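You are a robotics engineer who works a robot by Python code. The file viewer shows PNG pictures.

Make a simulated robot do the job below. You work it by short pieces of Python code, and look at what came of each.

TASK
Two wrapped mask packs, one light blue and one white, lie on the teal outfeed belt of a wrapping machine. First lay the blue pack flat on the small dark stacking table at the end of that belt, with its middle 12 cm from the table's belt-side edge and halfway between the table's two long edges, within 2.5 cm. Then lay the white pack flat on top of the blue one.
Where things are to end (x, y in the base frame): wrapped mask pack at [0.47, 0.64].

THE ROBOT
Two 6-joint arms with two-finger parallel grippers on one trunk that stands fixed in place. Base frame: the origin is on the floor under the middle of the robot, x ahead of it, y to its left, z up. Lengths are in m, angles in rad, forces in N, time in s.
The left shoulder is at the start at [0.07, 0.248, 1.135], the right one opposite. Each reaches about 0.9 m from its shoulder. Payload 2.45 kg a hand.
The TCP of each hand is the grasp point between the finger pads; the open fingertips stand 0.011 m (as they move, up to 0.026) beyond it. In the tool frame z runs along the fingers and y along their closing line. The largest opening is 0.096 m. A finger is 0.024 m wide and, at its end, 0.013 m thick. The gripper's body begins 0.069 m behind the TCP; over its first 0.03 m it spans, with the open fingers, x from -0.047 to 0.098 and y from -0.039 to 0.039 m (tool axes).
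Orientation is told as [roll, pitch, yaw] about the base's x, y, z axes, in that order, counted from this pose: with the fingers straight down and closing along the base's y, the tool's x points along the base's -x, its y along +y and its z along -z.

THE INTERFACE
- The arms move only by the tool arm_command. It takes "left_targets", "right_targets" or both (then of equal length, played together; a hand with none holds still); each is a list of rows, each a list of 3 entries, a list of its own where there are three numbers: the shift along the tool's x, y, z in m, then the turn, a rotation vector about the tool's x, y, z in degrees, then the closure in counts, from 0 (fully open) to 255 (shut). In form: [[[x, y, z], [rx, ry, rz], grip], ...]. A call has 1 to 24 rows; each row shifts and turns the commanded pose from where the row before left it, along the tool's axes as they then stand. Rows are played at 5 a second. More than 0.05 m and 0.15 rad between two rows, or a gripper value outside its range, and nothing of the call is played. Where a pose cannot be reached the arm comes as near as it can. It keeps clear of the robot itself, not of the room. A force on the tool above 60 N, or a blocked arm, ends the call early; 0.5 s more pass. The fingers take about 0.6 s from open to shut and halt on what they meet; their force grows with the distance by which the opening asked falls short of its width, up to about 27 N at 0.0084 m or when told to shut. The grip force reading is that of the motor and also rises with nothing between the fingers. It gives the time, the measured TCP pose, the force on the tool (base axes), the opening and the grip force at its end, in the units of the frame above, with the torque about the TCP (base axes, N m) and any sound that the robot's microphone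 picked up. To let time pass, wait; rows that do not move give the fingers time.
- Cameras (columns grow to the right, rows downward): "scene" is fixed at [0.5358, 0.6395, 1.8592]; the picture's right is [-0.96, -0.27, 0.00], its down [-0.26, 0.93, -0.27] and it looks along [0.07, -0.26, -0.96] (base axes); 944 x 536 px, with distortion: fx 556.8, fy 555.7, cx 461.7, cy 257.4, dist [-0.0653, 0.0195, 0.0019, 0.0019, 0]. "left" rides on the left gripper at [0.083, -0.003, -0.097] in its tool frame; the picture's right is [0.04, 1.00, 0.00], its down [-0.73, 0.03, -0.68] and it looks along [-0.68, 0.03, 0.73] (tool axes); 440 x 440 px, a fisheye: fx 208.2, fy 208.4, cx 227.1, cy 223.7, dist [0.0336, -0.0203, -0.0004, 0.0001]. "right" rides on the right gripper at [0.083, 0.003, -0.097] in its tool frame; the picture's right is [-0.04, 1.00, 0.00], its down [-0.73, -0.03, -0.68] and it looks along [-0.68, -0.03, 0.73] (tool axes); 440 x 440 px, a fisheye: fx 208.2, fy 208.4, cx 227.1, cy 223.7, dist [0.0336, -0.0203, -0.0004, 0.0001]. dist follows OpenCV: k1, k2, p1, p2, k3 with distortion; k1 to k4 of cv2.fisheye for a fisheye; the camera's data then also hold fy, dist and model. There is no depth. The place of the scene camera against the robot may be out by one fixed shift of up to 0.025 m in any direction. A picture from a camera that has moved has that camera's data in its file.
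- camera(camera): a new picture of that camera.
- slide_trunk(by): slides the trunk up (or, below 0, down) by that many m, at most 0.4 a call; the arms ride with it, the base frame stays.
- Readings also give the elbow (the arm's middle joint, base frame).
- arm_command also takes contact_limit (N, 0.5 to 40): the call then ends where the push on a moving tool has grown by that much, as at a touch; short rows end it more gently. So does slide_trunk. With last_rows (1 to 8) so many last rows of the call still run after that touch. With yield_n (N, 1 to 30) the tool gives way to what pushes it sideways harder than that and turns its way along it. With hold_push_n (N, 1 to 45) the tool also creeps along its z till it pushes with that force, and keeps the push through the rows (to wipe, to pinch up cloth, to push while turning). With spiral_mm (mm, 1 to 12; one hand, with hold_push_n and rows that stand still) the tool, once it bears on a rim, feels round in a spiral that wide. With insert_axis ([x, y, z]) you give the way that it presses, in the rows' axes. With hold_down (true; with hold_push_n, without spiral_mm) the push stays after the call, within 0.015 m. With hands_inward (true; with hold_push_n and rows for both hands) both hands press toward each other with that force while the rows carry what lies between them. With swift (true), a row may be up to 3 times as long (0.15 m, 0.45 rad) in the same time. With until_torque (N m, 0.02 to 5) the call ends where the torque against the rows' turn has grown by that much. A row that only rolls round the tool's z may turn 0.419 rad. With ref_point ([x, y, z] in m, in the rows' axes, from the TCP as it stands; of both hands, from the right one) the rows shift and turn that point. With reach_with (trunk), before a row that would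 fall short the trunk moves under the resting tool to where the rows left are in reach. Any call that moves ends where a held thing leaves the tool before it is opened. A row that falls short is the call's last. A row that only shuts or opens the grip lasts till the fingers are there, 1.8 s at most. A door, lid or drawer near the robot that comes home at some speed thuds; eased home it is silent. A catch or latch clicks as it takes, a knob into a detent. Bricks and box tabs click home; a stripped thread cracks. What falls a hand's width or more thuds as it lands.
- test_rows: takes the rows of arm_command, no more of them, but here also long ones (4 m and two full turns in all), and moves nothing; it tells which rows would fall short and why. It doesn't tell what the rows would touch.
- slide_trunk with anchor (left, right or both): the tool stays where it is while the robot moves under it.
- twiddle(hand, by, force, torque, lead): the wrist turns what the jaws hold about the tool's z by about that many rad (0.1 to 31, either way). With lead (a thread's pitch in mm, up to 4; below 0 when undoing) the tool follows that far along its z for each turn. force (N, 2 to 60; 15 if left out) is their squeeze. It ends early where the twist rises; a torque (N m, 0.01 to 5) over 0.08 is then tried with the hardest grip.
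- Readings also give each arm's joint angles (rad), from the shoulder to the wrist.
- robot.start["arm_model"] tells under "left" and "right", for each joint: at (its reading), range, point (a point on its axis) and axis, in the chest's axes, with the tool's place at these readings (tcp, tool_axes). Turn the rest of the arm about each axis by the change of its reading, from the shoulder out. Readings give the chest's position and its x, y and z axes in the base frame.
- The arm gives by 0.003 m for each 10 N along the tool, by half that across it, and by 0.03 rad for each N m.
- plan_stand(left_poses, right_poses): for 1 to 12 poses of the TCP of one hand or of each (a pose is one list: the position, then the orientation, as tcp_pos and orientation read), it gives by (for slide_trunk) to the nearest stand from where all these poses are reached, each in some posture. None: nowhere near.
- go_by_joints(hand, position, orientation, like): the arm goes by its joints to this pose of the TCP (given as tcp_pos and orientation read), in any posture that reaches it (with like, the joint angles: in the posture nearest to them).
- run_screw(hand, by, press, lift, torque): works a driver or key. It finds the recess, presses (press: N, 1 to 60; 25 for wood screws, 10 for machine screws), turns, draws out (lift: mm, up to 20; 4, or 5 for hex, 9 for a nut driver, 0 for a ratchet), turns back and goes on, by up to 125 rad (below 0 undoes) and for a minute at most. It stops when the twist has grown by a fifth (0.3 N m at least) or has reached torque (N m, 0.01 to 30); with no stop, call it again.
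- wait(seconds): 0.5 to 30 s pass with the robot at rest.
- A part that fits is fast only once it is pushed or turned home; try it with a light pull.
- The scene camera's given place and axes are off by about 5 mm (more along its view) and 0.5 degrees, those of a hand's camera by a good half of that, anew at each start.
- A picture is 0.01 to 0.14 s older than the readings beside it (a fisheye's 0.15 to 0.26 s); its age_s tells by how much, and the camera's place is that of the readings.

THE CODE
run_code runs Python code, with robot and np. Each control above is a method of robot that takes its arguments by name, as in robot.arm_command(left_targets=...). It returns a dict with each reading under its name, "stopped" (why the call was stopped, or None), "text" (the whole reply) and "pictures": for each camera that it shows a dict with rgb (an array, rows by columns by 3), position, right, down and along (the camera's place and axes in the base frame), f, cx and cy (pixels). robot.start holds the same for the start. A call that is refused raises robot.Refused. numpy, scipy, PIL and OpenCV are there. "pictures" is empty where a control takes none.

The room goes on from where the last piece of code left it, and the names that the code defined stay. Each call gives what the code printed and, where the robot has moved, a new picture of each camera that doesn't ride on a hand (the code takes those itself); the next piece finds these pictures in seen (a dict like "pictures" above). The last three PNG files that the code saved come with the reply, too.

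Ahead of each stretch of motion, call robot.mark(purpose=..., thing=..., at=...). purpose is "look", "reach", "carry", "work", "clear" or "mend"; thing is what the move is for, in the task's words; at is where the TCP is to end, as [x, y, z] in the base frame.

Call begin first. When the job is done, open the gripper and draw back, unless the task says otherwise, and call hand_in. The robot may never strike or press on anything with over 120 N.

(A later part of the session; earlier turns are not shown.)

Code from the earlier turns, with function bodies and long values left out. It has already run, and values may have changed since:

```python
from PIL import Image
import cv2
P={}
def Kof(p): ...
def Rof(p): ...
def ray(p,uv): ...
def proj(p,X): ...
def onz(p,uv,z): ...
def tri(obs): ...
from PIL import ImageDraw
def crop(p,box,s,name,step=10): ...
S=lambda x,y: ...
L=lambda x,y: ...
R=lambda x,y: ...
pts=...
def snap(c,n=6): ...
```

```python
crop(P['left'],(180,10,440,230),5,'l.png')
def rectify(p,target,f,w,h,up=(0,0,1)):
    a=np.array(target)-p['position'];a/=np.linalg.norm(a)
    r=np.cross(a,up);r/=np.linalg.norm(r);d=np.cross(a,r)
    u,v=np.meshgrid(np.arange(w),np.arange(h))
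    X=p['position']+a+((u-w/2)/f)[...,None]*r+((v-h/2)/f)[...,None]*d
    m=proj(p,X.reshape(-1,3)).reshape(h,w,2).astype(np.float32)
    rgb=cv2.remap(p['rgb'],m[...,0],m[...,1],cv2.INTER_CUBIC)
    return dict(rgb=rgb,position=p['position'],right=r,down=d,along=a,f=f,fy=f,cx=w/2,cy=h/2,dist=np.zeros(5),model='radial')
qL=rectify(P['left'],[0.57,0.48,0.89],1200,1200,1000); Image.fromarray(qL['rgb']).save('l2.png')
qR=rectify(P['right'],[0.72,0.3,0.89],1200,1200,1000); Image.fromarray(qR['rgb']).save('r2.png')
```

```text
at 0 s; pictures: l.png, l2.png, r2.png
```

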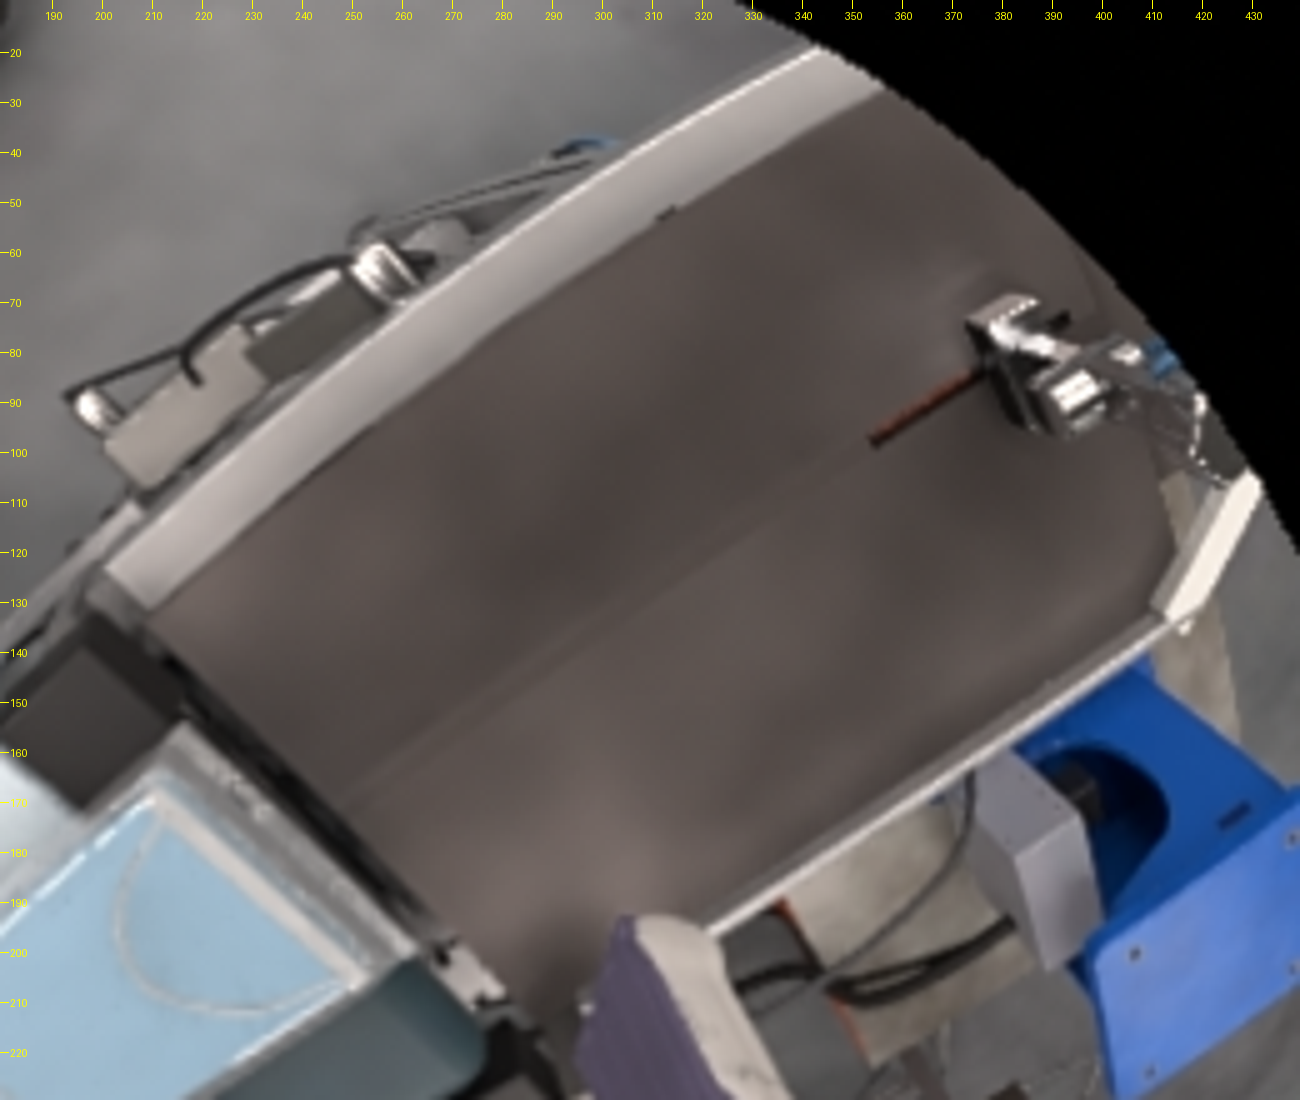

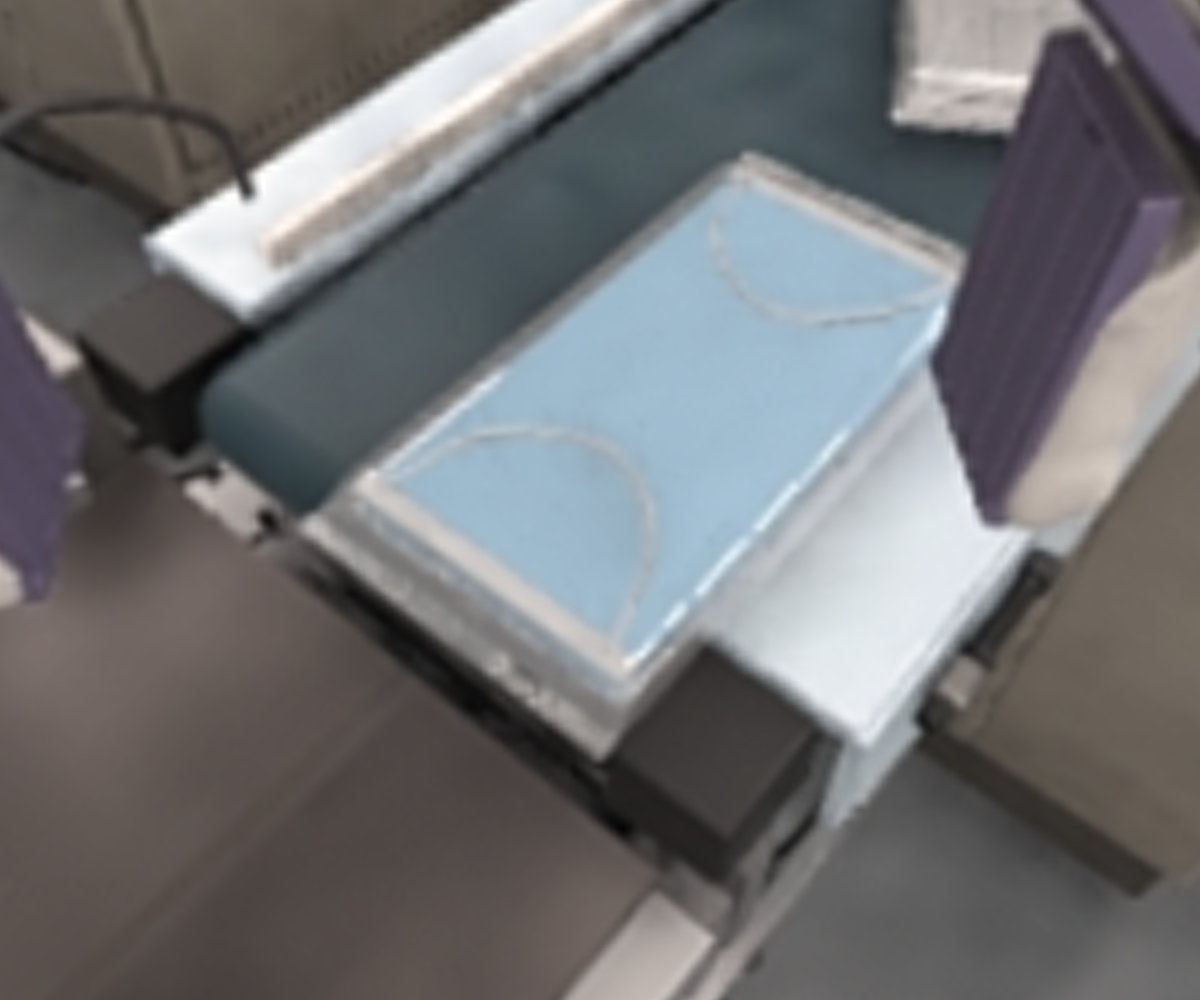

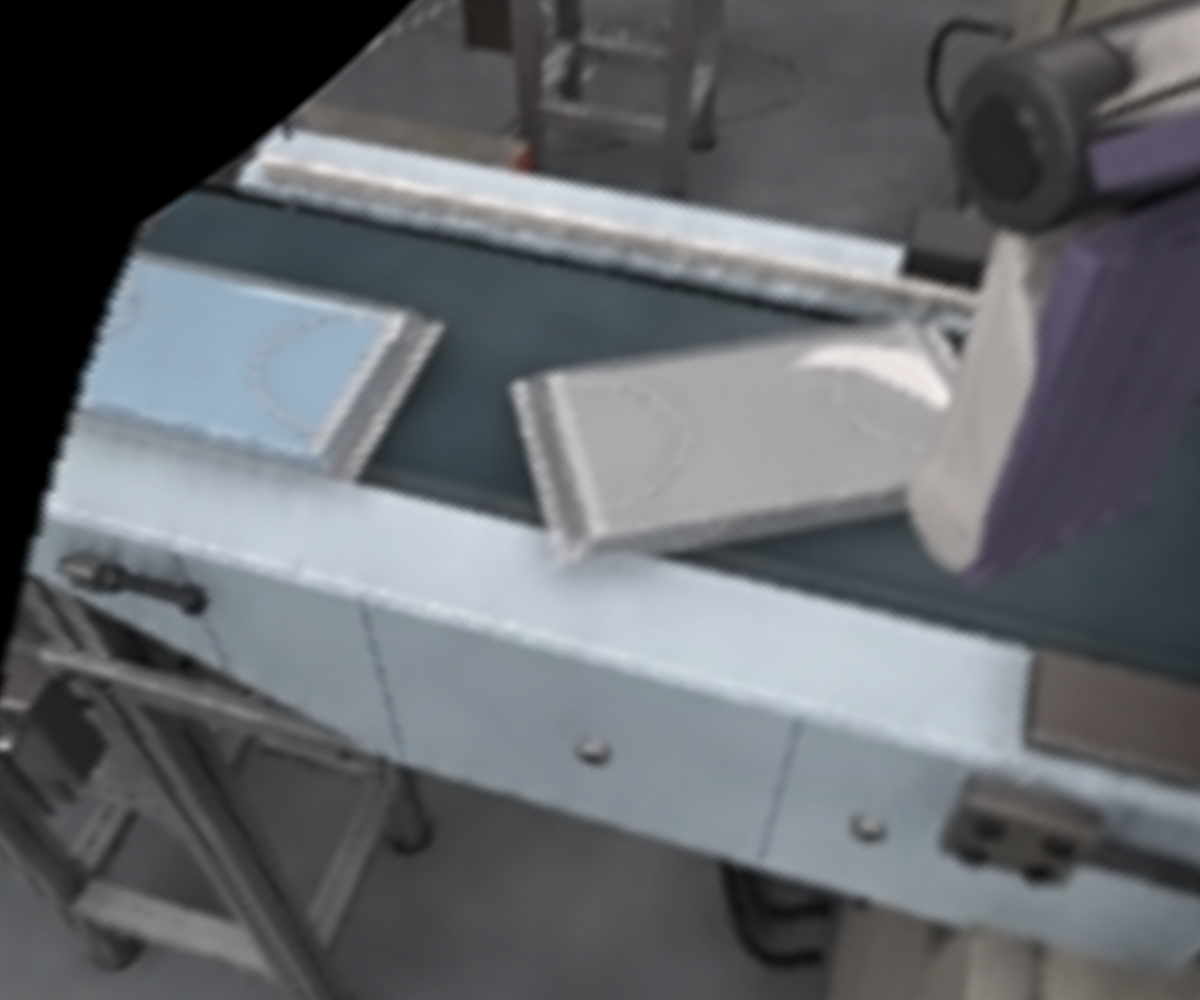

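```python
from scipy.optimize import least_squares
from scipy.spatial.transform import Rotation as Rot
def mk(c,x0,y0,s): return lambda x,y:(c,(x0+x/s-.5,y0+y/s-.5))
S=mk('scene',300,130,5);L=mk('left',120,110,6);R=mk('right',300,70,8)
S1=mk('scene',390,230,9);S2=mk('scene',300,130,9);S3=mk('scene',380,310,5);L3=mk('left',180,10,5);LF=mk('left',0,0,2.5);RF=mk('right',0,0,2.5);SF=mk('scene',240,100,3)
pts={
'b_far_up':[S1(122,357),L(374,871),R(783,629)],
'b_near_up':[S1(588,100),R(672,360)],
'b_near_dn':[S1(1120,990),L(582,263)],
'b_far_dn':[S1(640,1268),L(862,543)],
'bm_far_up':[S1(183,402),L(385,850),R(824,598)],
'bm_near_up':[S1(598,168),R(735,345)],
'bm_near_dn':[S1(1053,940),L(549,345)],
'bm_far_dn':[S1(632,1181),L(802,576)],
'w_dn_far':[S2(955,1001),L(230,884),R(657,640)],
'w_dn_near':[S2(1226,574),R(405,513)],
'wm_dn_far':[S2(905,922),R(632,687)],
'wm_dn_near':[S2(1143,543),R(410,577)],
'frame_near':[S1(1176,675),L(308,254)],
'frame_far':[S(388,1282),L(970,832)],
'frame_far_in':[S1(132,1268),L(884,750),R(1091,553)],
'rod':[S(482,1168),L(860,812),R(1093,603)],
'slot':[S3(790,832),L3(872,441)],
'tab_near':[S3(698,137),L3(148,612)],
'estop':[SF(1142,558),LF(356,69)],
'led':[SF(1197,283),LF(203,112)],
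'cable':[S(421,1163),L(868,870)],
'fit':[S3(938,408),L3(380,268)],
}
def adj(p,x):
    q=dict(p);Rm=Rot.from_rotvec(x[3:]).as_matrix();q['position']=p['position']+x[:3]
    for k in('right','down','along'): q[k]=Rm@p[k]
    return q
cams=['scene','left','right'];names=list(pts)
X0=np.array([tri([(P[c],uv) for c,uv in pts[k]])[0] for k in names])
sig=np.r_[[.012]*3,[.008]*3,[.002]*3,[.004]*3,[.002]*3,[.004]*3]
def res(x):
    Q={c:adj(P[c],x[6*i:6*i+6]) for i,c in enumerate(cams)};X=x[18:].reshape(-1,3);r=[x[:18]/sig]
    for k,Xk in zip(names,X):
        for c,uv in pts[k]: r.append((proj(Q[c],Xk)[0]-uv)/0.5)
    return np.concatenate(r)
sol=least_squares(res,np.r_[np.zeros(18),X0.ravel()],loss='soft_l1',x_scale=0.01)
print(sol.x[:18].reshape(3,6).round(4)); print(np.round(sol.fun[18:]*.5,1))
Q={c:adj(P[c],sol.x[6*i:6*i+6]) for i,c in enumerate(cams)}
XX=dict(zip(names,sol.x[18:].reshape(-1,3)))
for k in XX: print(k,XX[k].round(4))
D=lambda a,b:print(a,b,np.linalg.norm(XX[a]-XX[b]).round(4))
D('b_far_up','b_near_up');D('b_far_dn','b_near_dn');D('b_far_up','b_far_dn');D('bm_far_up','bm_near_up');D('bm_far_dn','bm_near_dn');D('bm_far_up','bm_far_dn');D('w_dn_far','w_dn_near');D('wm_dn_far','wm_dn_near')
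```

```text
[[ 0.0059 -0.0061  0.0058 -0.0023  0.0102 -0.0083]
 [-0.0002 -0.0002 -0.0005 -0.0005 -0.0017  0.0011]
 [ 0.      0.0003  0.0003  0.0015 -0.      0.0003]]
[-0.2  0.1 -0.3 -0.2  0.2 -0.  -0.3 -0.1  0.1 -0.4 -0.   0.3 -0.2  0.
 -0.  -0.   0.  -0.  -0.   0.2 -0.   0.5 -0.3 -0.5  0.4  0.1 -0.1  0.6
  0.  -0.7  0.4 -0.1 -0.  -0.5  0.4 -0.1  0.  -0.3  0.2 -0.1  0.1 -0.
 -0.1 -0.   0.  -0.1 -0.1 -0.   0.  -0.1  0.3  0.1 -0.1  0.4 -0.   0.
 -0.  -0.  -0.  -0.1  0.2 -0.1 -0.  -0.1  0.  -0.1  0.1  0.   0.1  0.1
 -0.1 -0.1  0.   0.2  0.1  0.1 -0.1  0.1 -0.   0.8 -0.5  0.1  0.1 -0.
  0.1  0.2  0.1  0.   0.   0.1  0.   0.2 -0.2  0.1 -0.1 -0.2  0.1 -0.1]
b_far_up [0.6981 0.4182 0.9104]
b_near_up [0.6239 0.343  0.9124]
b_near_dn [0.4786 0.488  0.9134]
b_far_dn [0.5529 0.5617 0.9133]
bm_far_up [0.6828 0.4249 0.9151]
bm_near_up [0.6163 0.3583 0.9199]
bm_near_dn [0.494  0.4821 0.9237]
bm_far_dn [0.5587 0.5465 0.9206]
w_dn_far [0.7087 0.3658 0.9113]
w_dn_near [0.6817 0.2643 0.9131]
wm_dn_far [0.7219 0.3551 0.9182]
wm_dn_near [0.698  0.2653 0.9208]
frame_near [0.482  0.4228 0.9009]
frame_far [0.6831 0.6233 0.8988]
frame_far_in [0.6465 0.5861 0.896 ]
rod [0.6619 0.5789 0.9091]
slot [0.3803 0.6951 0.8601]
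tab_near [0.4668 0.4733 0.8572]
estop [0.1584 0.1357 0.2194]
led [ 0.1638 -0.1636  0.2481]
cable [0.6811 0.5835 0.9179]
fit [0.3567 0.54   0.8257]
b_far_up b_near_up 0.1057
b_far_dn b_near_dn 0.1047
b_far_up b_far_dn 0.2042
bm_far_up bm_near_up 0.0942
bm_far_dn bm_near_dn 0.0913
bm_far_up bm_far_dn 0.1738
w_dn_far w_dn_near 0.1051
wm_dn_far wm_dn_near 0.0929
at 0 s; pictures: none, as the robot has not moved
```

```python
def fromq(q,c,x,y):
    o,d=ray(q,(x,y)); return (c,tuple(proj(P[c],o+d)[0]))
pts['bolt']=[S1(1083,487),fromq(qL,'left',957,688),fromq(qR,'right',88,572)]
pts['bolt2']=[S1(955,275),fromq(qL,'left',1040,565),fromq(qR,'right',192,600)]
pts['blk']=[S1(1186,815),L(455,172)]
names=list(pts)
X0=np.array([tri([(P[c],uv) for c,uv in pts[k]])[0] for k in names])
def res2(x):
    X=dict(zip(names,x[18:].reshape(-1,3)))
    e=[X['frame_near'][2]-X['frame_far'][2],X['frame_far_in'][2]-X['frame_far'][2],X['slot'][2]-X['tab_near'][2]]
    return np.r_[res(x),np.array(e)/0.0005]
sol=least_squares(res2,np.r_[np.zeros(18),X0.ravel()],loss='soft_l1',x_scale=0.01)
print(sol.x[:18].reshape(3,6).round(4))
Q={c:adj(P[c],sol.x[6*i:6*i+6]) for i,c in enumerate(cams)}
XX=dict(zip(names,sol.x[18:].reshape(-1,3)))
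zt=XX['slot'][2]; zf=XX['frame_near'][2]
sc=Q['scene']
a=onz(sc,S3(698,137)[1],zt); b=onz(sc,S3(1201,987)[1],zt); c=onz(sc,S3(153,447)[1],zt)
print('table',a,b,c,np.degrees(np.arctan2(*(b-a)[1::-1])),np.degrees(np.arctan2(*(c-a)[1::-1])))
f1=onz(sc,S1(1176,675)[1],zf); f2=onz(sc,S2(1030,0)[1],zf); print('frame dir',np.degrees(np.arctan2(*(f1-f2)[1::-1])))
U=(b-a)/np.linalg.norm(b-a); V=np.array([U[1],-U[0],0]); Z=np.array([0,0,1.]); O=(a+c)/2; O[2]=0
B=lambda X:np.array([(X-O)@U,(X-O)@V,X[2]])
W=lambda u,v,z:O+u*U+v*V+z*Z
print('O',O,'target',W(.12,0,zt))
for k in XX: print(k,B(XX[k]).round(4))
print('f2',B(f2))
for n,xy in dict(w_up_near=(400,115),w_up_far=(113,520),w_dn_far=(955,1001),w_dn_near=(1226,574)).items(): print(n,B(onz(sc,S2(*xy)[1],.911)).round(4))
def line_vz(obs):
    A=[];bb=[]
    for c,uv in obs:
        o,d=ray(Q[c],uv); n=np.cross(d,U); n/=np.linalg.norm(n); A.append([n@V,n[2]]); bb.append(n@(o-O))
    return np.linalg.lstsq(np.array(A),np.array(bb),rcond=None)[0]
print('flange top',line_vz([S3(1189,868),S3(950,465),L3(103,568),L3(560,190),L3(815,45)]))
print('flange base',line_vz([S3(1148,893),S3(852,405),L3(148,612),L3(665,217),L3(883,90)]))
print('far rail',line_vz([S3(190,500),S3(530,1125),L3(710,930),L3(1165,628)]))
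print('frame outer',line_vz([S1(1176,675),S2(1030,0),R(0,660),R(850,15),L(308,254),L(130,455)]))
print('frame inner',line_vz([S1(530,120),S2(745,0),R(0,880),R(660,365)]))
for n,o in dict(fit_blue=[S3(1005,1095),L3(1162,357)],fit_blk=[S3(852,1035),L3(1072,395)],fit_c=[S3(918,952),L3(968,318)],fit_top=[S3(945,1060),L3(1200,420)]).items():
    X,e=tri([(Q[c],uv) for c,uv in o]); print(n,B(X).round(3),np.round(e,4))
print('slot end',B(onz(Q['left'],L3(985,372)[1],zt)))
```

```text
[[ 0.008  -0.0105  0.0056  0.0025  0.0108 -0.0092]
 [-0.0006 -0.0003 -0.0008 -0.0017 -0.004   0.0016]
 [ 0.0004  0.0006  0.0006  0.0017  0.0002 -0.001 ]]
table [0.46840767 0.47222034 0.85590742] [0.23432511 0.70906559 0.85590742] [0.62783605 0.62933808 0.85590742] 134.66387919503077 44.58177651022281
frame dir 134.8630863070058
O [0.54812186 0.55077921 0.        ] target [0.46376829 0.63612834 0.85590742]
b_far_up [-0.2004  0.0142  0.9105]
b_near_up [-0.2013 -0.0911  0.9124]
b_near_dn [ 0.003  -0.0929  0.9106]
b_far_dn [0.0034 0.0122 0.9115]
bm_far_up [-0.1849  0.0081  0.9152]
bm_near_up [-0.1852 -0.0856  0.92  ]
bm_near_dn [-0.0121 -0.0861  0.9213]
bm_far_dn [-0.0115  0.0056  0.9189]
w_dn_far [-0.245  -0.015   0.9114]
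w_dn_near [-0.2978 -0.1053  0.9126]
wm_dn_far [-0.2617 -0.013   0.9182]
wm_dn_near [-0.3086 -0.0929  0.9203]
frame_near [-0.0465 -0.1366  0.8969]
frame_far [-0.0444  0.1485  0.8969]
frame_far_in [-0.0447  0.0954  0.8967]
rod [-0.0608  0.1017  0.9088]
slot [ 0.2211 -0.0166  0.8559]
tab_near [ 0.0012 -0.1118  0.8559]
estop [-0.0157 -0.5401  0.286 ]
led [-0.2295 -0.7553  0.2782]
cable [-0.0712  0.1187  0.9171]
fit [ 0.1269 -0.1434  0.8187]
bolt [-0.091  -0.1439  0.873 ]
bolt2 [-0.1424 -0.1431  0.8735]
blk [-0.0153 -0.1231  0.875 ]
f2 [-0.44126785 -0.13505389  0.89692905]
w_up_near [-0.4756 -0.0038  0.911 ]
w_up_far [-0.4216  0.0883  0.911 ]
w_dn_far [-0.2445 -0.0145  0.911 ]
w_dn_near [-0.2984 -0.1056  0.911 ]
flange top [-0.1319987   0.84251416]
flange base [-0.11175901  0.85494958]
far rail [0.10775763 0.86730263]
frame outer [-0.13587147  0.8981882 ]
frame inner [-0.08139899  0.8976152 ]
fit_blue [ 0.307 -0.027  0.923] [0.0051 0.0051]
fit_blk [ 0.285 -0.003  0.881] [0.0053 0.0053]
fit_c [ 0.276 -0.035  0.857] [0.0012 0.0012]
fit_top [ 0.286 -0.017  0.949] [0.0004 0.0004]
slot end [ 0.27476227 -0.0156247   0.85590742]
at 0 s; pictures: none, as the robot has not moved
```

```python
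R0=np.diag([-1.,1,-1])
def Rt(rpy): return Rot.from_euler('xyz',rpy).as_matrix()@R0
def rpy_of(Rm): return Rot.from_matrix(Rm@R0).as_euler('xyz')
st=robot.start
p0=np.array(st['left_tcp_pos']);Rs=Rt(st['left_orientation'])
def tool_pt(p,uv,x,pt,Rm):
    o,d=ray(p,uv);o=Rm.T@(o-pt);d=Rm.T@d;return (o+d*(x-o[0])/d[0]).round(4)
for n,xy,x in [('tip in',(766,482),.012),('tip in far',(738,545),-.012),('pad end',(835,612),.012),('tip out',(803,490),.012),('mid out',(820,535),.012),('out2',(853,595),.012),('joint c',(877,625),.014),('joint out',(908,635),.012),('Ltip in',(368,472),.012),('Ltip far',(385,540),-.012),('Ltip out',(320,480),.012),('L out2',(272,565),.012),('L joint out',(213,615),.012),('base',(745,803),.014)]:
    print(n,tool_pt(P['left'],LF(*xy)[1],x,p0,Rs))
am=st['arm_model']['left']; CH=np.array(st['chest position']); CA=np.array(st['chest axes']).T
def fk(q,dz=0):
    T=np.eye(4);pts_=[]
    for i in range(7):
        pt=np.array(am['point'][i]);pts_.append(T[:3,:3]@pt+T[:3,3])
        Rm=Rot.from_rotvec(np.array(am['axis'][i])*(q[i]-am['at'][i])).as_matrix()
        A=np.eye(4);A[:3,:3]=Rm;A[:3,3]=pt-Rm@pt;T=T@A
    w=lambda x:CA@x+CH+[0,0,dz]
    return w(T[:3,:3]@np.array(am['tcp'])+T[:3,3]),CA@T[:3,:3]@np.array(am['tool_axes']).T,[w(x) for x in pts_]
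def ik(p,Rm,q0,dz=0):
    def r(q):
        a,b_,_=fk(q,dz);return np.r_[a-p,.2*Rot.from_matrix(b_@Rm.T).as_rotvec(),1e-4*(q-q0)]
    s=least_squares(r,np.array(q0));return s.x,np.linalg.norm(s.fun[:6])
Rdown=np.stack([U,V,-Z],1)
def Rside(alpha,yaw=0): # tool points along +V, alpha deg below level
    return Rot.from_rotvec(Z*np.radians(yaw)).as_matrix()@Rdown@Rot.from_rotvec([-np.radians(90-alpha),0,0]).as_matrix()
print(Rside(15).round(2))
from scipy.spatial.transform import Slerp
def chain(keys,q,dz=0):
    pp,RR=fk(q,dz)[:2]
    for n,p,Rm in keys:
        sl=Slerp([0,1],Rot.from_matrix([RR,Rm]))
        for t in np.linspace(0,1,9)[1:]: q,e=ik(pp+(p-pp)*t,sl(t).as_matrix(),q,dz)
        J=fk(q,dz)[2];print(n,q.round(2),round(e,4),'elbow',J[3].round(2),'wrist',J[5].round(2));pp,RR=p,Rm
Rw=Rside(90,30)@Rot.from_rotvec([0,-np.radians(22),0]).as_matrix();print(Rw[:,2])
chain([('top',W(-.099,-.04,.945),Rdown),('drag',W(-.099,-.12,.945),Rdown),('pre',W(-.099,-.22,.92),Rside(15)),('pinch',W(-.099,-.178,.91),Rside(15)),('lift',W(-.05,-.17,.98),Rside(15)),('lay',W(.12,-.055,.89),Rside(15)),('out',W(.12,-.1,.92),Rside(40)),('w',W(-.35,-.015,.95),Rw),('wd',W(-.25,-.12,.95),Rdown),('wp',W(-.25,-.22,.92),Rside(15))],np.array(am['at']))
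```

```text
tip in [0.012  0.053  0.0156]
tip in far [-0.012   0.0513  0.0171]
pad end [ 0.012   0.0549 -0.0313]
tip out [0.012  0.0633 0.013 ]
mid out [ 0.012   0.0609 -0.0061]
out2 [ 0.012   0.0616 -0.0264]
joint c [ 0.014   0.0623 -0.0368]
joint out [ 0.012   0.0713 -0.0381]
Ltip in [ 0.012  -0.0534  0.0144]
Ltip far [-0.012  -0.0532  0.0148]
Ltip out [ 0.012  -0.0662  0.0108]
L out2 [ 0.012  -0.0657 -0.0219]
L joint out [ 0.012  -0.074  -0.0374]
base [ 0.014   0.025  -0.0709]
[[-0.7   0.18  0.69]
 [ 0.71  0.18  0.68]
 [ 0.    0.97 -0.26]]
[ 0.36126718 -0.09907636 -0.92718385]
top [ 2.31  0.48  0.    1.45 -0.42 -0.85 -0.87] 0.0 elbow [0.34 0.42 1.34] wrist [0.59 0.45 1.15]
drag [ 2.44  0.44  0.    1.77 -0.54 -0.69 -0.66] 0.0 elbow [0.31 0.41 1.37] wrist [0.53 0.4  1.15]
pre [ 2.04 -0.4   0.    2.43 -2.15 -1.36  2.04] 0.0 elbow [0.39 0.1  1.27] wrist [0.32 0.19 0.97]
pinch [ 2.01 -0.19 -0.    2.34 -2.27 -1.45  1.89] 0.0 elbow [0.42 0.18 1.27] wrist [0.35 0.21 0.96]
lift [ 2.22  0.05 -0.    2.54 -2.42 -1.57  1.76] 0.0 elbow [0.39 0.27 1.34] wrist [0.32 0.26 1.03]
lay [ 2.4   1.57 -0.    2.25 -3.42 -1.49  0.54] 0.0053 elbow [0.09 0.62 1.12] wrist [0.29 0.45 0.94]
out [ 2.77  1.57 -0.    2.4  -2.72 -1.6   0.24] 0.0383 elbow [0.1  0.62 1.12] wrist [0.32 0.42 1.04]
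w [ 4.3   3.03 -0.    0.94 -2.96 -1.73 -0.3 ] 0.0 elbow [0.42 0.29 1.01] wrist [0.71 0.31 1.14]
wd [ 4.13  3.05 -0.    1.38 -3.07 -2.37 -0.81] 0.0 elbow [0.4  0.28 0.95] wrist [0.64 0.29 1.16]
wp [ 3.29  3.81 -0.    2.   -4.53 -0.87 -1.01] 0.0 elbow [0.15 0.01 0.85] wrist [0.43 0.08 0.97]
at 0 s; pictures: none, as the robot has not moved
```

```python
for dz in (0.08,0.15,0.2):
  for yw in (0,-20):
    print('---',dz,yw)
    q=ik(p0,Rs,np.array(am['at']),dz)[0]
    chain([('top',W(-.099,-.04,.945),Rdown),('drag',W(-.099,-.12,.945),Rdown),('pre',W(-.099,-.21,.92),Rside(15,yw)),('pinch',W(-.099,-.178,.91),Rside(15,yw)),('lift',W(-.05,-.17,.96),Rside(15,yw)),('lay',W(.12,-.055,.89),Rside(15,yw)),('out',W(.12,-.1,.92),Rside(40,yw)),('up',W(.0,-.1,1.0),Rside(70,yw)),('w',W(-.35,-.015,.95),Rw),('wd',W(-.22,-.12,.95),Rdown),('wp',W(-.22,-.21,.92),Rside(15,yw))],q,dz)
```

```text
--- 0.08 0
top [ 2.14  0.47  0.    1.43 -0.39 -0.7  -0.89] 0.0 elbow [0.37 0.42 1.37] wrist [0.59 0.45 1.15]
drag [ 2.26  0.44  0.    1.76 -0.56 -0.52 -0.64] 0.0 elbow [0.35 0.41 1.41] wrist [0.53 0.4  1.15]
pre [ 1.79 -0.28 -0.    2.25 -2.18 -1.51  2.  ] 0.0 elbow [0.43 0.15 1.26] wrist [0.33 0.19 0.97]
pinch [ 1.78 -0.15  0.    2.18 -2.27 -1.54  1.91] 0.0 elbow [0.44 0.19 1.26] wrist [0.35 0.21 0.96]
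lift [ 1.89  0.04  0.    2.37 -2.42 -1.68  1.88] 0.0 elbow [0.44 0.26 1.3 ] wrist [0.32 0.26 1.01]
lay [ 1.83  0.99  0.    2.08 -3.27 -1.64  1.3 ] 0.0 elbow [0.28 0.56 1.24] wrist [0.28 0.46 0.94]
out [ 2.48  1.57 -0.    2.31 -2.96 -1.38  0.41] 0.0167 elbow [0.09 0.62 1.2 ] wrist [0.29 0.44 1.04]
up [ 2.6   0.83 -0.    2.1  -1.73 -0.74  0.18] 0.0 elbow [0.23 0.53 1.42] wrist [0.43 0.43 1.19]
w [ 1.87  0.11 -0.    0.9   0.19 -0.61 -0.51] 0.0 elbow [0.44 0.29 1.29] wrist [0.71 0.31 1.14]
wd [ 2.12  0.14 -0.    1.47 -0.12 -0.66 -0.82] 0.0 elbow [0.4  0.3  1.38] wrist [0.62 0.31 1.16]
wp [ 1.87 -0.51 -0.    1.94 -1.93 -1.21  1.73] 0.0 elbow [0.39 0.07 1.28] wrist [0.41 0.11 0.97]
--- 0.08 -20
top [ 2.14  0.47  0.    1.43 -0.39 -0.7  -0.89] 0.0 elbow [0.37 0.42 1.37] wrist [0.59 0.45 1.15]
drag [ 2.26  0.44  0.    1.76 -0.56 -0.52 -0.64] 0.0 elbow [0.35 0.41 1.41] wrist [0.53 0.4  1.15]
pre [ 1.72  0.01  0.    2.36 -2.71 -1.89  1.83] 0.0 elbow [0.45 0.25 1.24] wrist [0.29 0.25 0.97]
pinch [ 1.73  0.12 -0.    2.28 -2.82 -1.84  1.72] 0.0 elbow [0.44 0.29 1.25] wrist [0.31 0.27 0.96]
lift [ 1.86  0.42 -0.    2.44 -3.08 -1.92  1.48] 0.0 elbow [0.41 0.4  1.28] wrist [0.28 0.31 1.01]
lay [ 2.14  1.57 -0.    2.03 -3.88 -1.12  0.83] 0.0008 elbow [0.09 0.62 1.19] wrist [0.24 0.51 0.94]
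out [ 2.4   1.57  0.    2.28 -3.14 -1.21  0.28] 0.0517 elbow [0.09 0.62 1.19] wrist [0.28 0.44 1.02]
up [ 2.67  0.98  0.    2.1  -1.76 -0.73 -0.24] 0.0 elbow [0.19 0.56 1.39] wrist [0.41 0.45 1.19]
w [ 1.87  0.11  0.    0.9   0.19 -0.61 -0.51] 0.0 elbow [0.44 0.29 1.29] wrist [0.71 0.31 1.14]
wd [ 2.12  0.14  0.    1.47 -0.12 -0.66 -0.82] 0.0 elbow [0.4  0.3  1.38] wrist [0.62 0.31 1.16]
wp [ 1.84 -0.36  0.    2.11 -2.43 -1.46  1.84] 0.0 elbow [0.42 0.12 1.28] wrist [0.37 0.16 0.97]
--- 0.15 0
top [ 1.98  0.45  0.    1.37 -0.31 -0.6  -0.95] 0.0 elbow [0.39 0.41 1.39] wrist [0.59 0.45 1.15]
drag [ 2.08  0.41  0.    1.7  -0.53 -0.4  -0.66] 0.0 elbow [0.39 0.4  1.43] wrist [0.53 0.4  1.15]
pre [ 1.6  -0.22  0.    2.07 -2.19 -1.57  1.97] 0.0 elbow [0.44 0.17 1.26] wrist [0.33 0.19 0.97]
pinch [ 1.59 -0.12  0.    2.   -2.28 -1.57  1.89] 0.0 elbow [0.44 0.2  1.26] wrist [0.35 0.21 0.96]
lift [ 1.69  0.03  0.    2.21 -2.42 -1.7   1.91] 0.0 elbow [0.45 0.26 1.3 ] wrist [0.32 0.26 1.01]
lay [ 1.54  0.75  0.    1.9  -3.12 -1.66  1.6 ] 0.0 elbow [0.34 0.51 1.25] wrist [0.28 0.46 0.94]
out [ 2.04  1.2   0.    2.19 -3.12 -1.22  0.99] 0.0 elbow [0.21 0.6  1.32] wrist [0.28 0.45 1.05]
up [ 2.38  0.79 -0.    2.06 -1.97 -0.61  0.43] 0.0 elbow [0.28 0.52 1.46] wrist [0.43 0.43 1.19]
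w [ 1.71  0.1  -0.    0.8   0.23 -0.56 -0.55] 0.0 elbow [0.44 0.29 1.31] wrist [0.71 0.31 1.14]
wd [ 1.97  0.14 -0.    1.41 -0.1  -0.56 -0.83] 0.0 elbow [0.43 0.3  1.4 ] wrist [0.62 0.31 1.16]
wp [ 1.66 -0.43 -0.    1.78 -1.97 -1.32  1.7 ] 0.0 elbow [0.41 0.09 1.29] wrist [0.41 0.11 0.97]
--- 0.15 -20
top [ 1.98  0.45  0.    1.37 -0.31 -0.6  -0.95] 0.0 elbow [0.39 0.41 1.39] wrist [0.59 0.45 1.15]
drag [ 2.08  0.41  0.    1.7  -0.53 -0.4  -0.66] 0.0 elbow [0.39 0.4  1.43] wrist [0.53 0.4  1.15]
pre [ 1.54  0.01  0.    2.17 -2.71 -1.88  1.83] 0.0 elbow [0.45 0.25 1.24] wrist [0.29 0.25 0.97]
pinch [ 1.55  0.1   0.    2.09 -2.81 -1.82  1.75] 0.0 elbow [0.44 0.28 1.25] wrist [0.31 0.27 0.96]
lift [ 1.65  0.33  0.    2.27 -3.03 -1.93  1.61] 0.0 elbow [0.43 0.37 1.28] wrist [0.28 0.31 1.01]
lay [ 1.55  0.98  0.    1.85 -3.67 -1.56  1.44] 0.0 elbow [0.28 0.56 1.25] wrist [0.24 0.51 0.94]
out [ 2.22  1.57  0.    2.14 -3.36 -0.96  0.48] 0.0178 elbow [0.09 0.62 1.26] wrist [0.26 0.48 1.04]
up [ 2.43  0.92 -0.    2.07 -2.02 -0.58  0.02] 0.0 elbow [0.24 0.55 1.44] wrist [0.41 0.45 1.19]
w [ 1.71  0.1  -0.    0.8   0.23 -0.56 -0.55] 0.0 elbow [0.44 0.29 1.31] wrist [0.71 0.31 1.14]
wd [ 1.97  0.14 -0.    1.41 -0.1  -0.56 -0.83] 0.0 elbow [0.43 0.3  1.4 ] wrist [0.62 0.31 1.16]
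wp [ 1.64 -0.29 -0.    1.94 -2.45 -1.53  1.79] 0.0 elbow [0.43 0.14 1.28] wrist [0.37 0.16 0.97]
--- 0.2 0
top [ 1.85  0.43  0.    1.29 -0.22 -0.55 -1.01] 0.0 elbow [0.41 0.4  1.4 ] wrist [0.59 0.45 1.15]
drag [ 1.95  0.39  0.    1.63 -0.45 -0.33 -0.72] 0.0 elbow [0.4  0.39 1.44] wrist [0.53 0.4  1.15]
pre [ 1.47 -0.19  0.    1.92 -2.21 -1.59  1.93] 0.0 elbow [0.43 0.18 1.27] wrist [0.33 0.19 0.97]
pinch [ 1.46 -0.1   0.    1.85 -2.29 -1.57  1.86] 0.0 elbow [0.44 0.21 1.26] wrist [0.35 0.21 0.96]
lift [ 1.56  0.03  0.    2.07 -2.42 -1.69  1.91] 0.0 elbow [0.45 0.26 1.3 ] wrist [0.32 0.26 1.01]
lay [ 1.37  0.63  0.    1.74 -3.02 -1.62  1.73] 0.0 elbow [0.36 0.47 1.25] wrist [0.28 0.46 0.94]
out [ 1.77  0.95  0.    2.07 -3.16 -1.24  1.35] 0.0 elbow [0.29 0.55 1.35] wrist [0.28 0.45 1.05]
up [ 2.21  0.74  0.    2.01 -2.16 -0.53  0.65] 0.0 elbow [0.31 0.5  1.48] wrist [0.43 0.43 1.19]
w [ 1.58  0.1  -0.    0.66  0.25 -0.57 -0.56] 0.0 elbow [0.44 0.29 1.31] wrist [0.71 0.31 1.14]
wd [ 1.86  0.13 -0.    1.34 -0.07 -0.52 -0.85] 0.0 elbow [0.44 0.3  1.41] wrist [0.62 0.31 1.16]
wp [ 1.52 -0.38 -0.    1.63 -2.01 -1.37  1.67] 0.0 elbow [0.42 0.11 1.29] wrist [0.41 0.11 0.97]
--- 0.2 -20
top [ 1.85  0.43  0.    1.29 -0.22 -0.55 -1.01] 0.0 elbow [0.41 0.4  1.4 ] wrist [0.59 0.45 1.15]
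drag [ 1.95  0.39  0.    1.63 -0.45 -0.33 -0.72] 0.0 elbow [0.4  0.39 1.44] wrist [0.53 0.4  1.15]
pre [ 1.42  0.    0.    2.02 -2.71 -1.86  1.82] 0.0 elbow [0.44 0.25 1.25] wrist [0.29 0.25 0.97]
pinch [ 1.42  0.08  0.    1.94 -2.8  -1.79  1.76] 0.0 elbow [0.44 0.28 1.25] wrist [0.31 0.27 0.96]
lift [ 1.52  0.28  0.    2.13 -2.99 -1.91  1.68] 0.0 elbow [0.43 0.35 1.29] wrist [0.28 0.31 1.01]
lay [ 1.34  0.8   0.    1.69 -3.53 -1.63  1.62] 0.0 elbow [0.32 0.52 1.25] wrist [0.24 0.51 0.94]
out [ 1.88  1.24  0.    2.03 -3.56 -1.01  1.03] 0.0 elbow [0.19 0.6  1.34] wrist [0.25 0.5  1.05]
up [ 2.25  0.85  0.    2.02 -2.26 -0.48  0.3 ] 0.0 elbow [0.28 0.53 1.47] wrist [0.41 0.45 1.19]
w [ 1.58  0.1   0.    0.66  0.25 -0.57 -0.56] 0.0 elbow [0.44 0.29 1.31] wrist [0.71 0.31 1.14]
wd [ 1.86  0.13  0.    1.34 -0.07 -0.52 -0.85] 0.0 elbow [0.44 0.3  1.41] wrist [0.62 0.31 1.16]
wp [ 1.5  -0.26  0.    1.8  -2.48 -1.55  1.74] 0.0 elbow [0.43 0.15 1.28] wrist [0.37 0.16 0.97]
at 0 s; pictures: none, as the robot has not moved
```

```python
def Rg(alpha,skew): # skew in the pack's plane, then tilt about the belt direction
    return Rot.from_rotvec(U*np.radians(alpha)).as_matrix()@Rside(0,skew)
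print(Rg(15,0).round(2))
for dz in (0.12,0.18):
  for yw in (15,22):
    print('---',dz,yw)
    q=ik(p0,Rs,np.array(am['at']),dz)[0]
    chain([('top',W(-.099,-.04,.945),Rdown),('drag',W(-.099,-.12,.945),Rdown),('pre',W(-.099,-.21,.92),Rg(15,yw)),('pinch',W(-.099,-.178,.91),Rg(15,yw)),('lift',W(-.05,-.17,.96),Rg(15,yw)),('lay',W(.12,-.055,.89),Rg(15,yw)),('out',W(.12,-.085,.90),Rg(40,yw)),('up',W(.0,-.1,1.0),Rg(60,yw)),('w',W(-.35,-.015,.95),Rw),('wd',W(-.19,-.12,.95),Rdown),('wp',W(-.19,-.21,.92),Rg(15,yw))],q,dz)
```

```text
[[-0.7   0.18  0.69]
 [ 0.71  0.18  0.68]
 [ 0.    0.97 -0.26]]
--- 0.12 15
top [ 2.05  0.46  0.    1.4  -0.35 -0.64 -0.92] 0.0 elbow [0.38 0.41 1.38] wrist [0.59 0.45 1.15]
drag [ 2.16  0.42  0.    1.73 -0.55 -0.45 -0.64] 0.0 elbow [0.37 0.4  1.42] wrist [0.53 0.4  1.15]
pre [ 1.72 -0.34  0.    2.02 -1.84 -1.34  1.82] 0.0 elbow [0.43 0.12 1.28] wrist [0.37 0.16 0.97]
pinch [ 1.69 -0.23  0.    1.95 -1.92 -1.37  1.76] 0.0 elbow [0.44 0.16 1.27] wrist [0.39 0.18 0.96]
lift [ 1.81 -0.11  0.    2.16 -2.05 -1.45  1.84] 0.0 elbow [0.44 0.21 1.31] wrist [0.36 0.22 1.01]
lay [ 1.64  0.65  0.    1.95 -2.74 -1.63  1.59] 0.0 elbow [0.37 0.48 1.25] wrist [0.33 0.42 0.94]
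out [ 1.97  0.88  0.    2.13 -2.72 -1.28  1.15] 0.0 elbow [0.3  0.54 1.32] wrist [0.33 0.43 1.03]
up [ 2.33  0.52  0.    2.09 -1.91 -0.81  0.66] 0.0 elbow [0.33 0.44 1.46] wrist [0.44 0.37 1.17]
w [ 1.78  0.11  0.    0.85  0.21 -0.58 -0.53] 0.0 elbow [0.44 0.29 1.3 ] wrist [0.71 0.31 1.14]
wd [ 2.07  0.2   0.    1.52 -0.18 -0.55 -0.81] 0.0 elbow [0.41 0.32 1.41] wrist [0.6  0.33 1.16]
wp [ 1.74 -0.46  0.    1.77 -1.65 -1.24  1.55] 0.0 elbow [0.41 0.08 1.28] wrist [0.43 0.09 0.97]
--- 0.12 22
top [ 2.05  0.46  0.    1.4  -0.35 -0.64 -0.92] 0.0 elbow [0.38 0.41 1.38] wrist [0.59 0.45 1.15]
drag [ 2.16  0.42  0.    1.73 -0.55 -0.45 -0.64] 0.0 elbow [0.37 0.4  1.42] wrist [0.53 0.4  1.15]
pre [ 1.72 -0.35  0.    1.94 -1.69 -1.29  1.71] 0.0 elbow [0.42 0.12 1.28] wrist [0.39 0.15 0.97]
pinch [ 1.7  -0.25  0.    1.87 -1.76 -1.33  1.66] 0.0 elbow [0.44 0.15 1.27] wrist [0.41 0.17 0.96]
lift [ 1.82 -0.15  0.    2.09 -1.89 -1.37  1.75] 0.0 elbow [0.44 0.19 1.32] wrist [0.39 0.21 1.01]
lay [ 1.64  0.57  0.    1.91 -2.55 -1.58  1.6 ] 0.0 elbow [0.39 0.45 1.25] wrist [0.35 0.41 0.94]
out [ 1.93  0.75  0.    2.08 -2.53 -1.27  1.19] 0.0 elbow [0.34 0.5  1.32] wrist [0.35 0.42 1.02]
up [ 2.28  0.43  0.    2.03 -1.75 -0.84  0.6 ] 0.0 elbow [0.35 0.4  1.45] wrist [0.46 0.36 1.17]
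w [ 1.78  0.11  0.    0.85  0.21 -0.58 -0.53] 0.0 elbow [0.44 0.29 1.3 ] wrist [0.71 0.31 1.14]
wd [ 2.07  0.2   0.    1.52 -0.18 -0.55 -0.81] 0.0 elbow [0.41 0.32 1.41] wrist [0.6  0.33 1.16]
wp [ 1.73 -0.46  0.    1.68 -1.5  -1.26  1.43] 0.0 elbow [0.41 0.08 1.28] wrist [0.46 0.08 0.97]
--- 0.18 15
top [ 1.91  0.44  0.    1.32 -0.26 -0.57 -0.98] 0.0 elbow [0.4  0.41 1.4 ] wrist [0.59 0.45 1.15]
drag [ 2.01  0.4   0.    1.66 -0.49 -0.36 -0.69] 0.0 elbow [0.4  0.39 1.43] wrist [0.53 0.4  1.15]
pre [ 1.55 -0.28  0.    1.86 -1.87 -1.4   1.8 ] 0.0 elbow [0.43 0.14 1.28] wrist [0.37 0.16 0.97]
pinch [ 1.53 -0.2  -0.    1.78 -1.94 -1.41  1.74] 0.0 elbow [0.44 0.17 1.27] wrist [0.39 0.18 0.96]
lift [ 1.65 -0.1  -0.    2.02 -2.06 -1.48  1.84] 0.0 elbow [0.45 0.21 1.31] wrist [0.36 0.22 1.01]
lay [ 1.45  0.53 -0.    1.77 -2.66 -1.55  1.7 ] 0.0 elbow [0.39 0.44 1.25] wrist [0.33 0.42 0.94]
out [ 1.74  0.72 -0.    1.99 -2.73 -1.21  1.37] 0.0 elbow [0.35 0.5  1.33] wrist [0.33 0.43 1.03]
up [ 2.15  0.49 -0.    2.03 -2.05 -0.76  0.83] 0.0 elbow [0.37 0.42 1.47] wrist [0.44 0.37 1.17]
w [ 1.63  0.1  -0.    0.72  0.24 -0.56 -0.55] 0.0 elbow [0.45 0.29 1.31] wrist [0.71 0.31 1.14]
wd [ 1.94  0.19 -0.    1.46 -0.15 -0.48 -0.84] 0.0 elbow [0.43 0.32 1.42] wrist [0.6  0.33 1.16]
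wp [ 1.57 -0.4   0.    1.61 -1.7  -1.32  1.54] 0.0 elbow [0.42 0.1  1.28] wrist [0.43 0.09 0.97]
--- 0.18 22
top [ 1.91  0.44  0.    1.32 -0.26 -0.57 -0.98] 0.0 elbow [0.4  0.41 1.4 ] wrist [0.59 0.45 1.15]
drag [ 2.01  0.4   0.    1.66 -0.49 -0.36 -0.69] 0.0 elbow [0.4  0.39 1.43] wrist [0.53 0.4  1.15]
pre [ 1.56 -0.3   0.    1.78 -1.72 -1.36  1.7 ] 0.0 elbow [0.43 0.14 1.28] wrist [0.39 0.15 0.97]
pinch [ 1.53 -0.22  0.    1.71 -1.79 -1.37  1.64] 0.0 elbow [0.44 0.17 1.27] wrist [0.41 0.17 0.96]
lift [ 1.66 -0.13  0.    1.95 -1.9  -1.4   1.76] 0.0 elbow [0.44 0.2  1.32] wrist [0.39 0.21 1.01]
lay [ 1.46  0.48  0.    1.73 -2.48 -1.5   1.67] 0.0 elbow [0.4  0.42 1.25] wrist [0.35 0.41 0.94]
out [ 1.72  0.62  0.    1.95 -2.53 -1.19  1.36] 0.0 elbow [0.38 0.47 1.33] wrist [0.35 0.42 1.02]
up [ 2.11  0.4   0.    1.97 -1.85 -0.79  0.74] 0.0 elbow [0.38 0.39 1.47] wrist [0.46 0.36 1.17]
w [ 1.63  0.1   0.    0.72  0.24 -0.56 -0.55] 0.0 elbow [0.45 0.29 1.31] wrist [0.71 0.31 1.14]
wd [ 1.94  0.19  0.    1.46 -0.15 -0.48 -0.84] 0.0 elbow [0.43 0.32 1.42] wrist [0.6  0.33 1.16]
wp [ 1.55 -0.4  -0.    1.52 -1.56 -1.34  1.43] 0.0 elbow [0.42 0.1  1.28] wrist [0.46 0.08 0.97]
at 0 s; pictures: none, as the robot has not moved
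```

```python
from scipy.interpolate import PchipInterpolator
cur={'p':p0.copy(),'R':Rs.copy(),'g':0,'r':st}
def upd(r,show=True):
    cur['p']=np.array(r['left_tcp_pos']);cur['R']=Rt(r['left_orientation']);cur['r']=r
    if show: print('t',r['time_s'],'stop',r['stopped'],'B',B(cur['p']).round(4),'rpy',r['left_orientation'],'F',r['left_force'],'T',r['left_wrist_torque'],'gap',r['left_finger_gap'],'gf',r['left_grip_force'],'q',r['left_joint angles'],'chest',r.get('chest position'),[l for l in r['text'].split('\n') if not l.startswith(('left_','right_','time_s','chest','trunk'))])
    return r
def rows_of(poses,p=None,Rm=None):
    p=cur['p'] if p is None else p;Rm=cur['R'] if Rm is None else Rm;out=[]
    for pn,Rn,g in poses:
        out.append([(Rm.T@(pn-p)).tolist(),np.degrees(Rot.from_matrix(Rm.T@Rn).as_rotvec()).tolist(),int(round(g))]);p,Rm=pn,Rn
    return out
def path(keys,ds=0.035,da=0.135):
    keys=[(cur['p'],cur['R'],cur['g'])]+keys;Rb=keys[0][1]
    Y=np.array([np.r_[p,Rot.from_matrix(Rb.T@Rm).as_rotvec(),g] for p,Rm,g in keys])
    d=np.maximum(np.maximum(np.linalg.norm(np.diff(Y[:,:3],axis=0),axis=1)/ds,np.linalg.norm(np.diff(Y[:,3:6],axis=0),axis=1)/da),.5)
    s=np.r_[0,np.cumsum(d)];f=PchipInterpolator(s,Y);n=int(np.ceil(s[-1]))+1
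    while True:
        w=np.minimum(np.minimum(np.arange(n)+1,n-np.arange(n))/2.5,1);t=np.cumsum(w)/w.sum()*s[-1]
        poses=[(y[:3],Rb@Rot.from_rotvec(y[3:6]).as_matrix(),y[6]) for y in f(t)];rw=rows_of(poses)
        if max(np.linalg.norm(r[0]) for r in rw)<min(.049,ds*1.35) and max(np.linalg.norm(r[1]) for r in rw)<np.degrees(min(.148,da*1.3)): return poses
        n+=1
def play(poses,**kw):
    r=robot.arm_command(left_targets=rows_of(poses),**kw);cur['g']=int(round(poses[-1][2]));return upd(r)
def test(poses): print(len(poses),robot.test_rows(left_targets=rows_of(poses))['text'])
ext=lambda g:0.011+np.sqrt(.0507**2-(g/2-.012)**2)-np.sqrt(.0507**2-.036**2)
cnt=lambda g:255*(1-g/.096)
tgt=W(-.099,-.036,.964)
robot.mark(purpose='reach',thing='blue mask pack',at=W(-.099,-.036,.946).tolist())
upd(robot.slide_trunk(by=0.19,anchor='left'))
ps=path([((cur['p']*.25+tgt*.75)*[1,1,0]+[0,0,1.01],Rot.from_rotvec([0,0,.15]).as_matrix()@Rdown,cnt(.05)),(tgt,Rdown,cnt(.04))]);test(ps)
play(ps)
h1=snap('left');crop(h1,(0,0,440,440),3,'l.png',20)
```

```text
t 3.5 stop None B [ 0.0334 -0.1045  1.0765] rpy [-0.003, 0.002, 0.001] F [-0.2, -0.1, -0.1] T [-0.01, -0.02, 0.0] gap 0.096 gf 0.0 q [2.564, 0.965, 0.0, 1.906, -1.199, -0.831, 0.377] chest [0.006, 0.0032, 1.3239] []
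8 every row is in reach
t 6.5 stop None B [-0.0981 -0.0385  0.9665] rpy [0.001, -0.001, -0.788] F [0.3, 0.8, -0.1] T [-0.03, -0.01, -0.02] gap 0.0393 gf 0.1 q [1.957, 0.45, 0.0, 1.375, -0.311, -0.56, -0.944] chest [0.0058, 0.0025, 1.324] ["left joints allow a turn about the tool's z of: [1.92, -3.84]"]
at 6 s; pictures: scene, l.png
```

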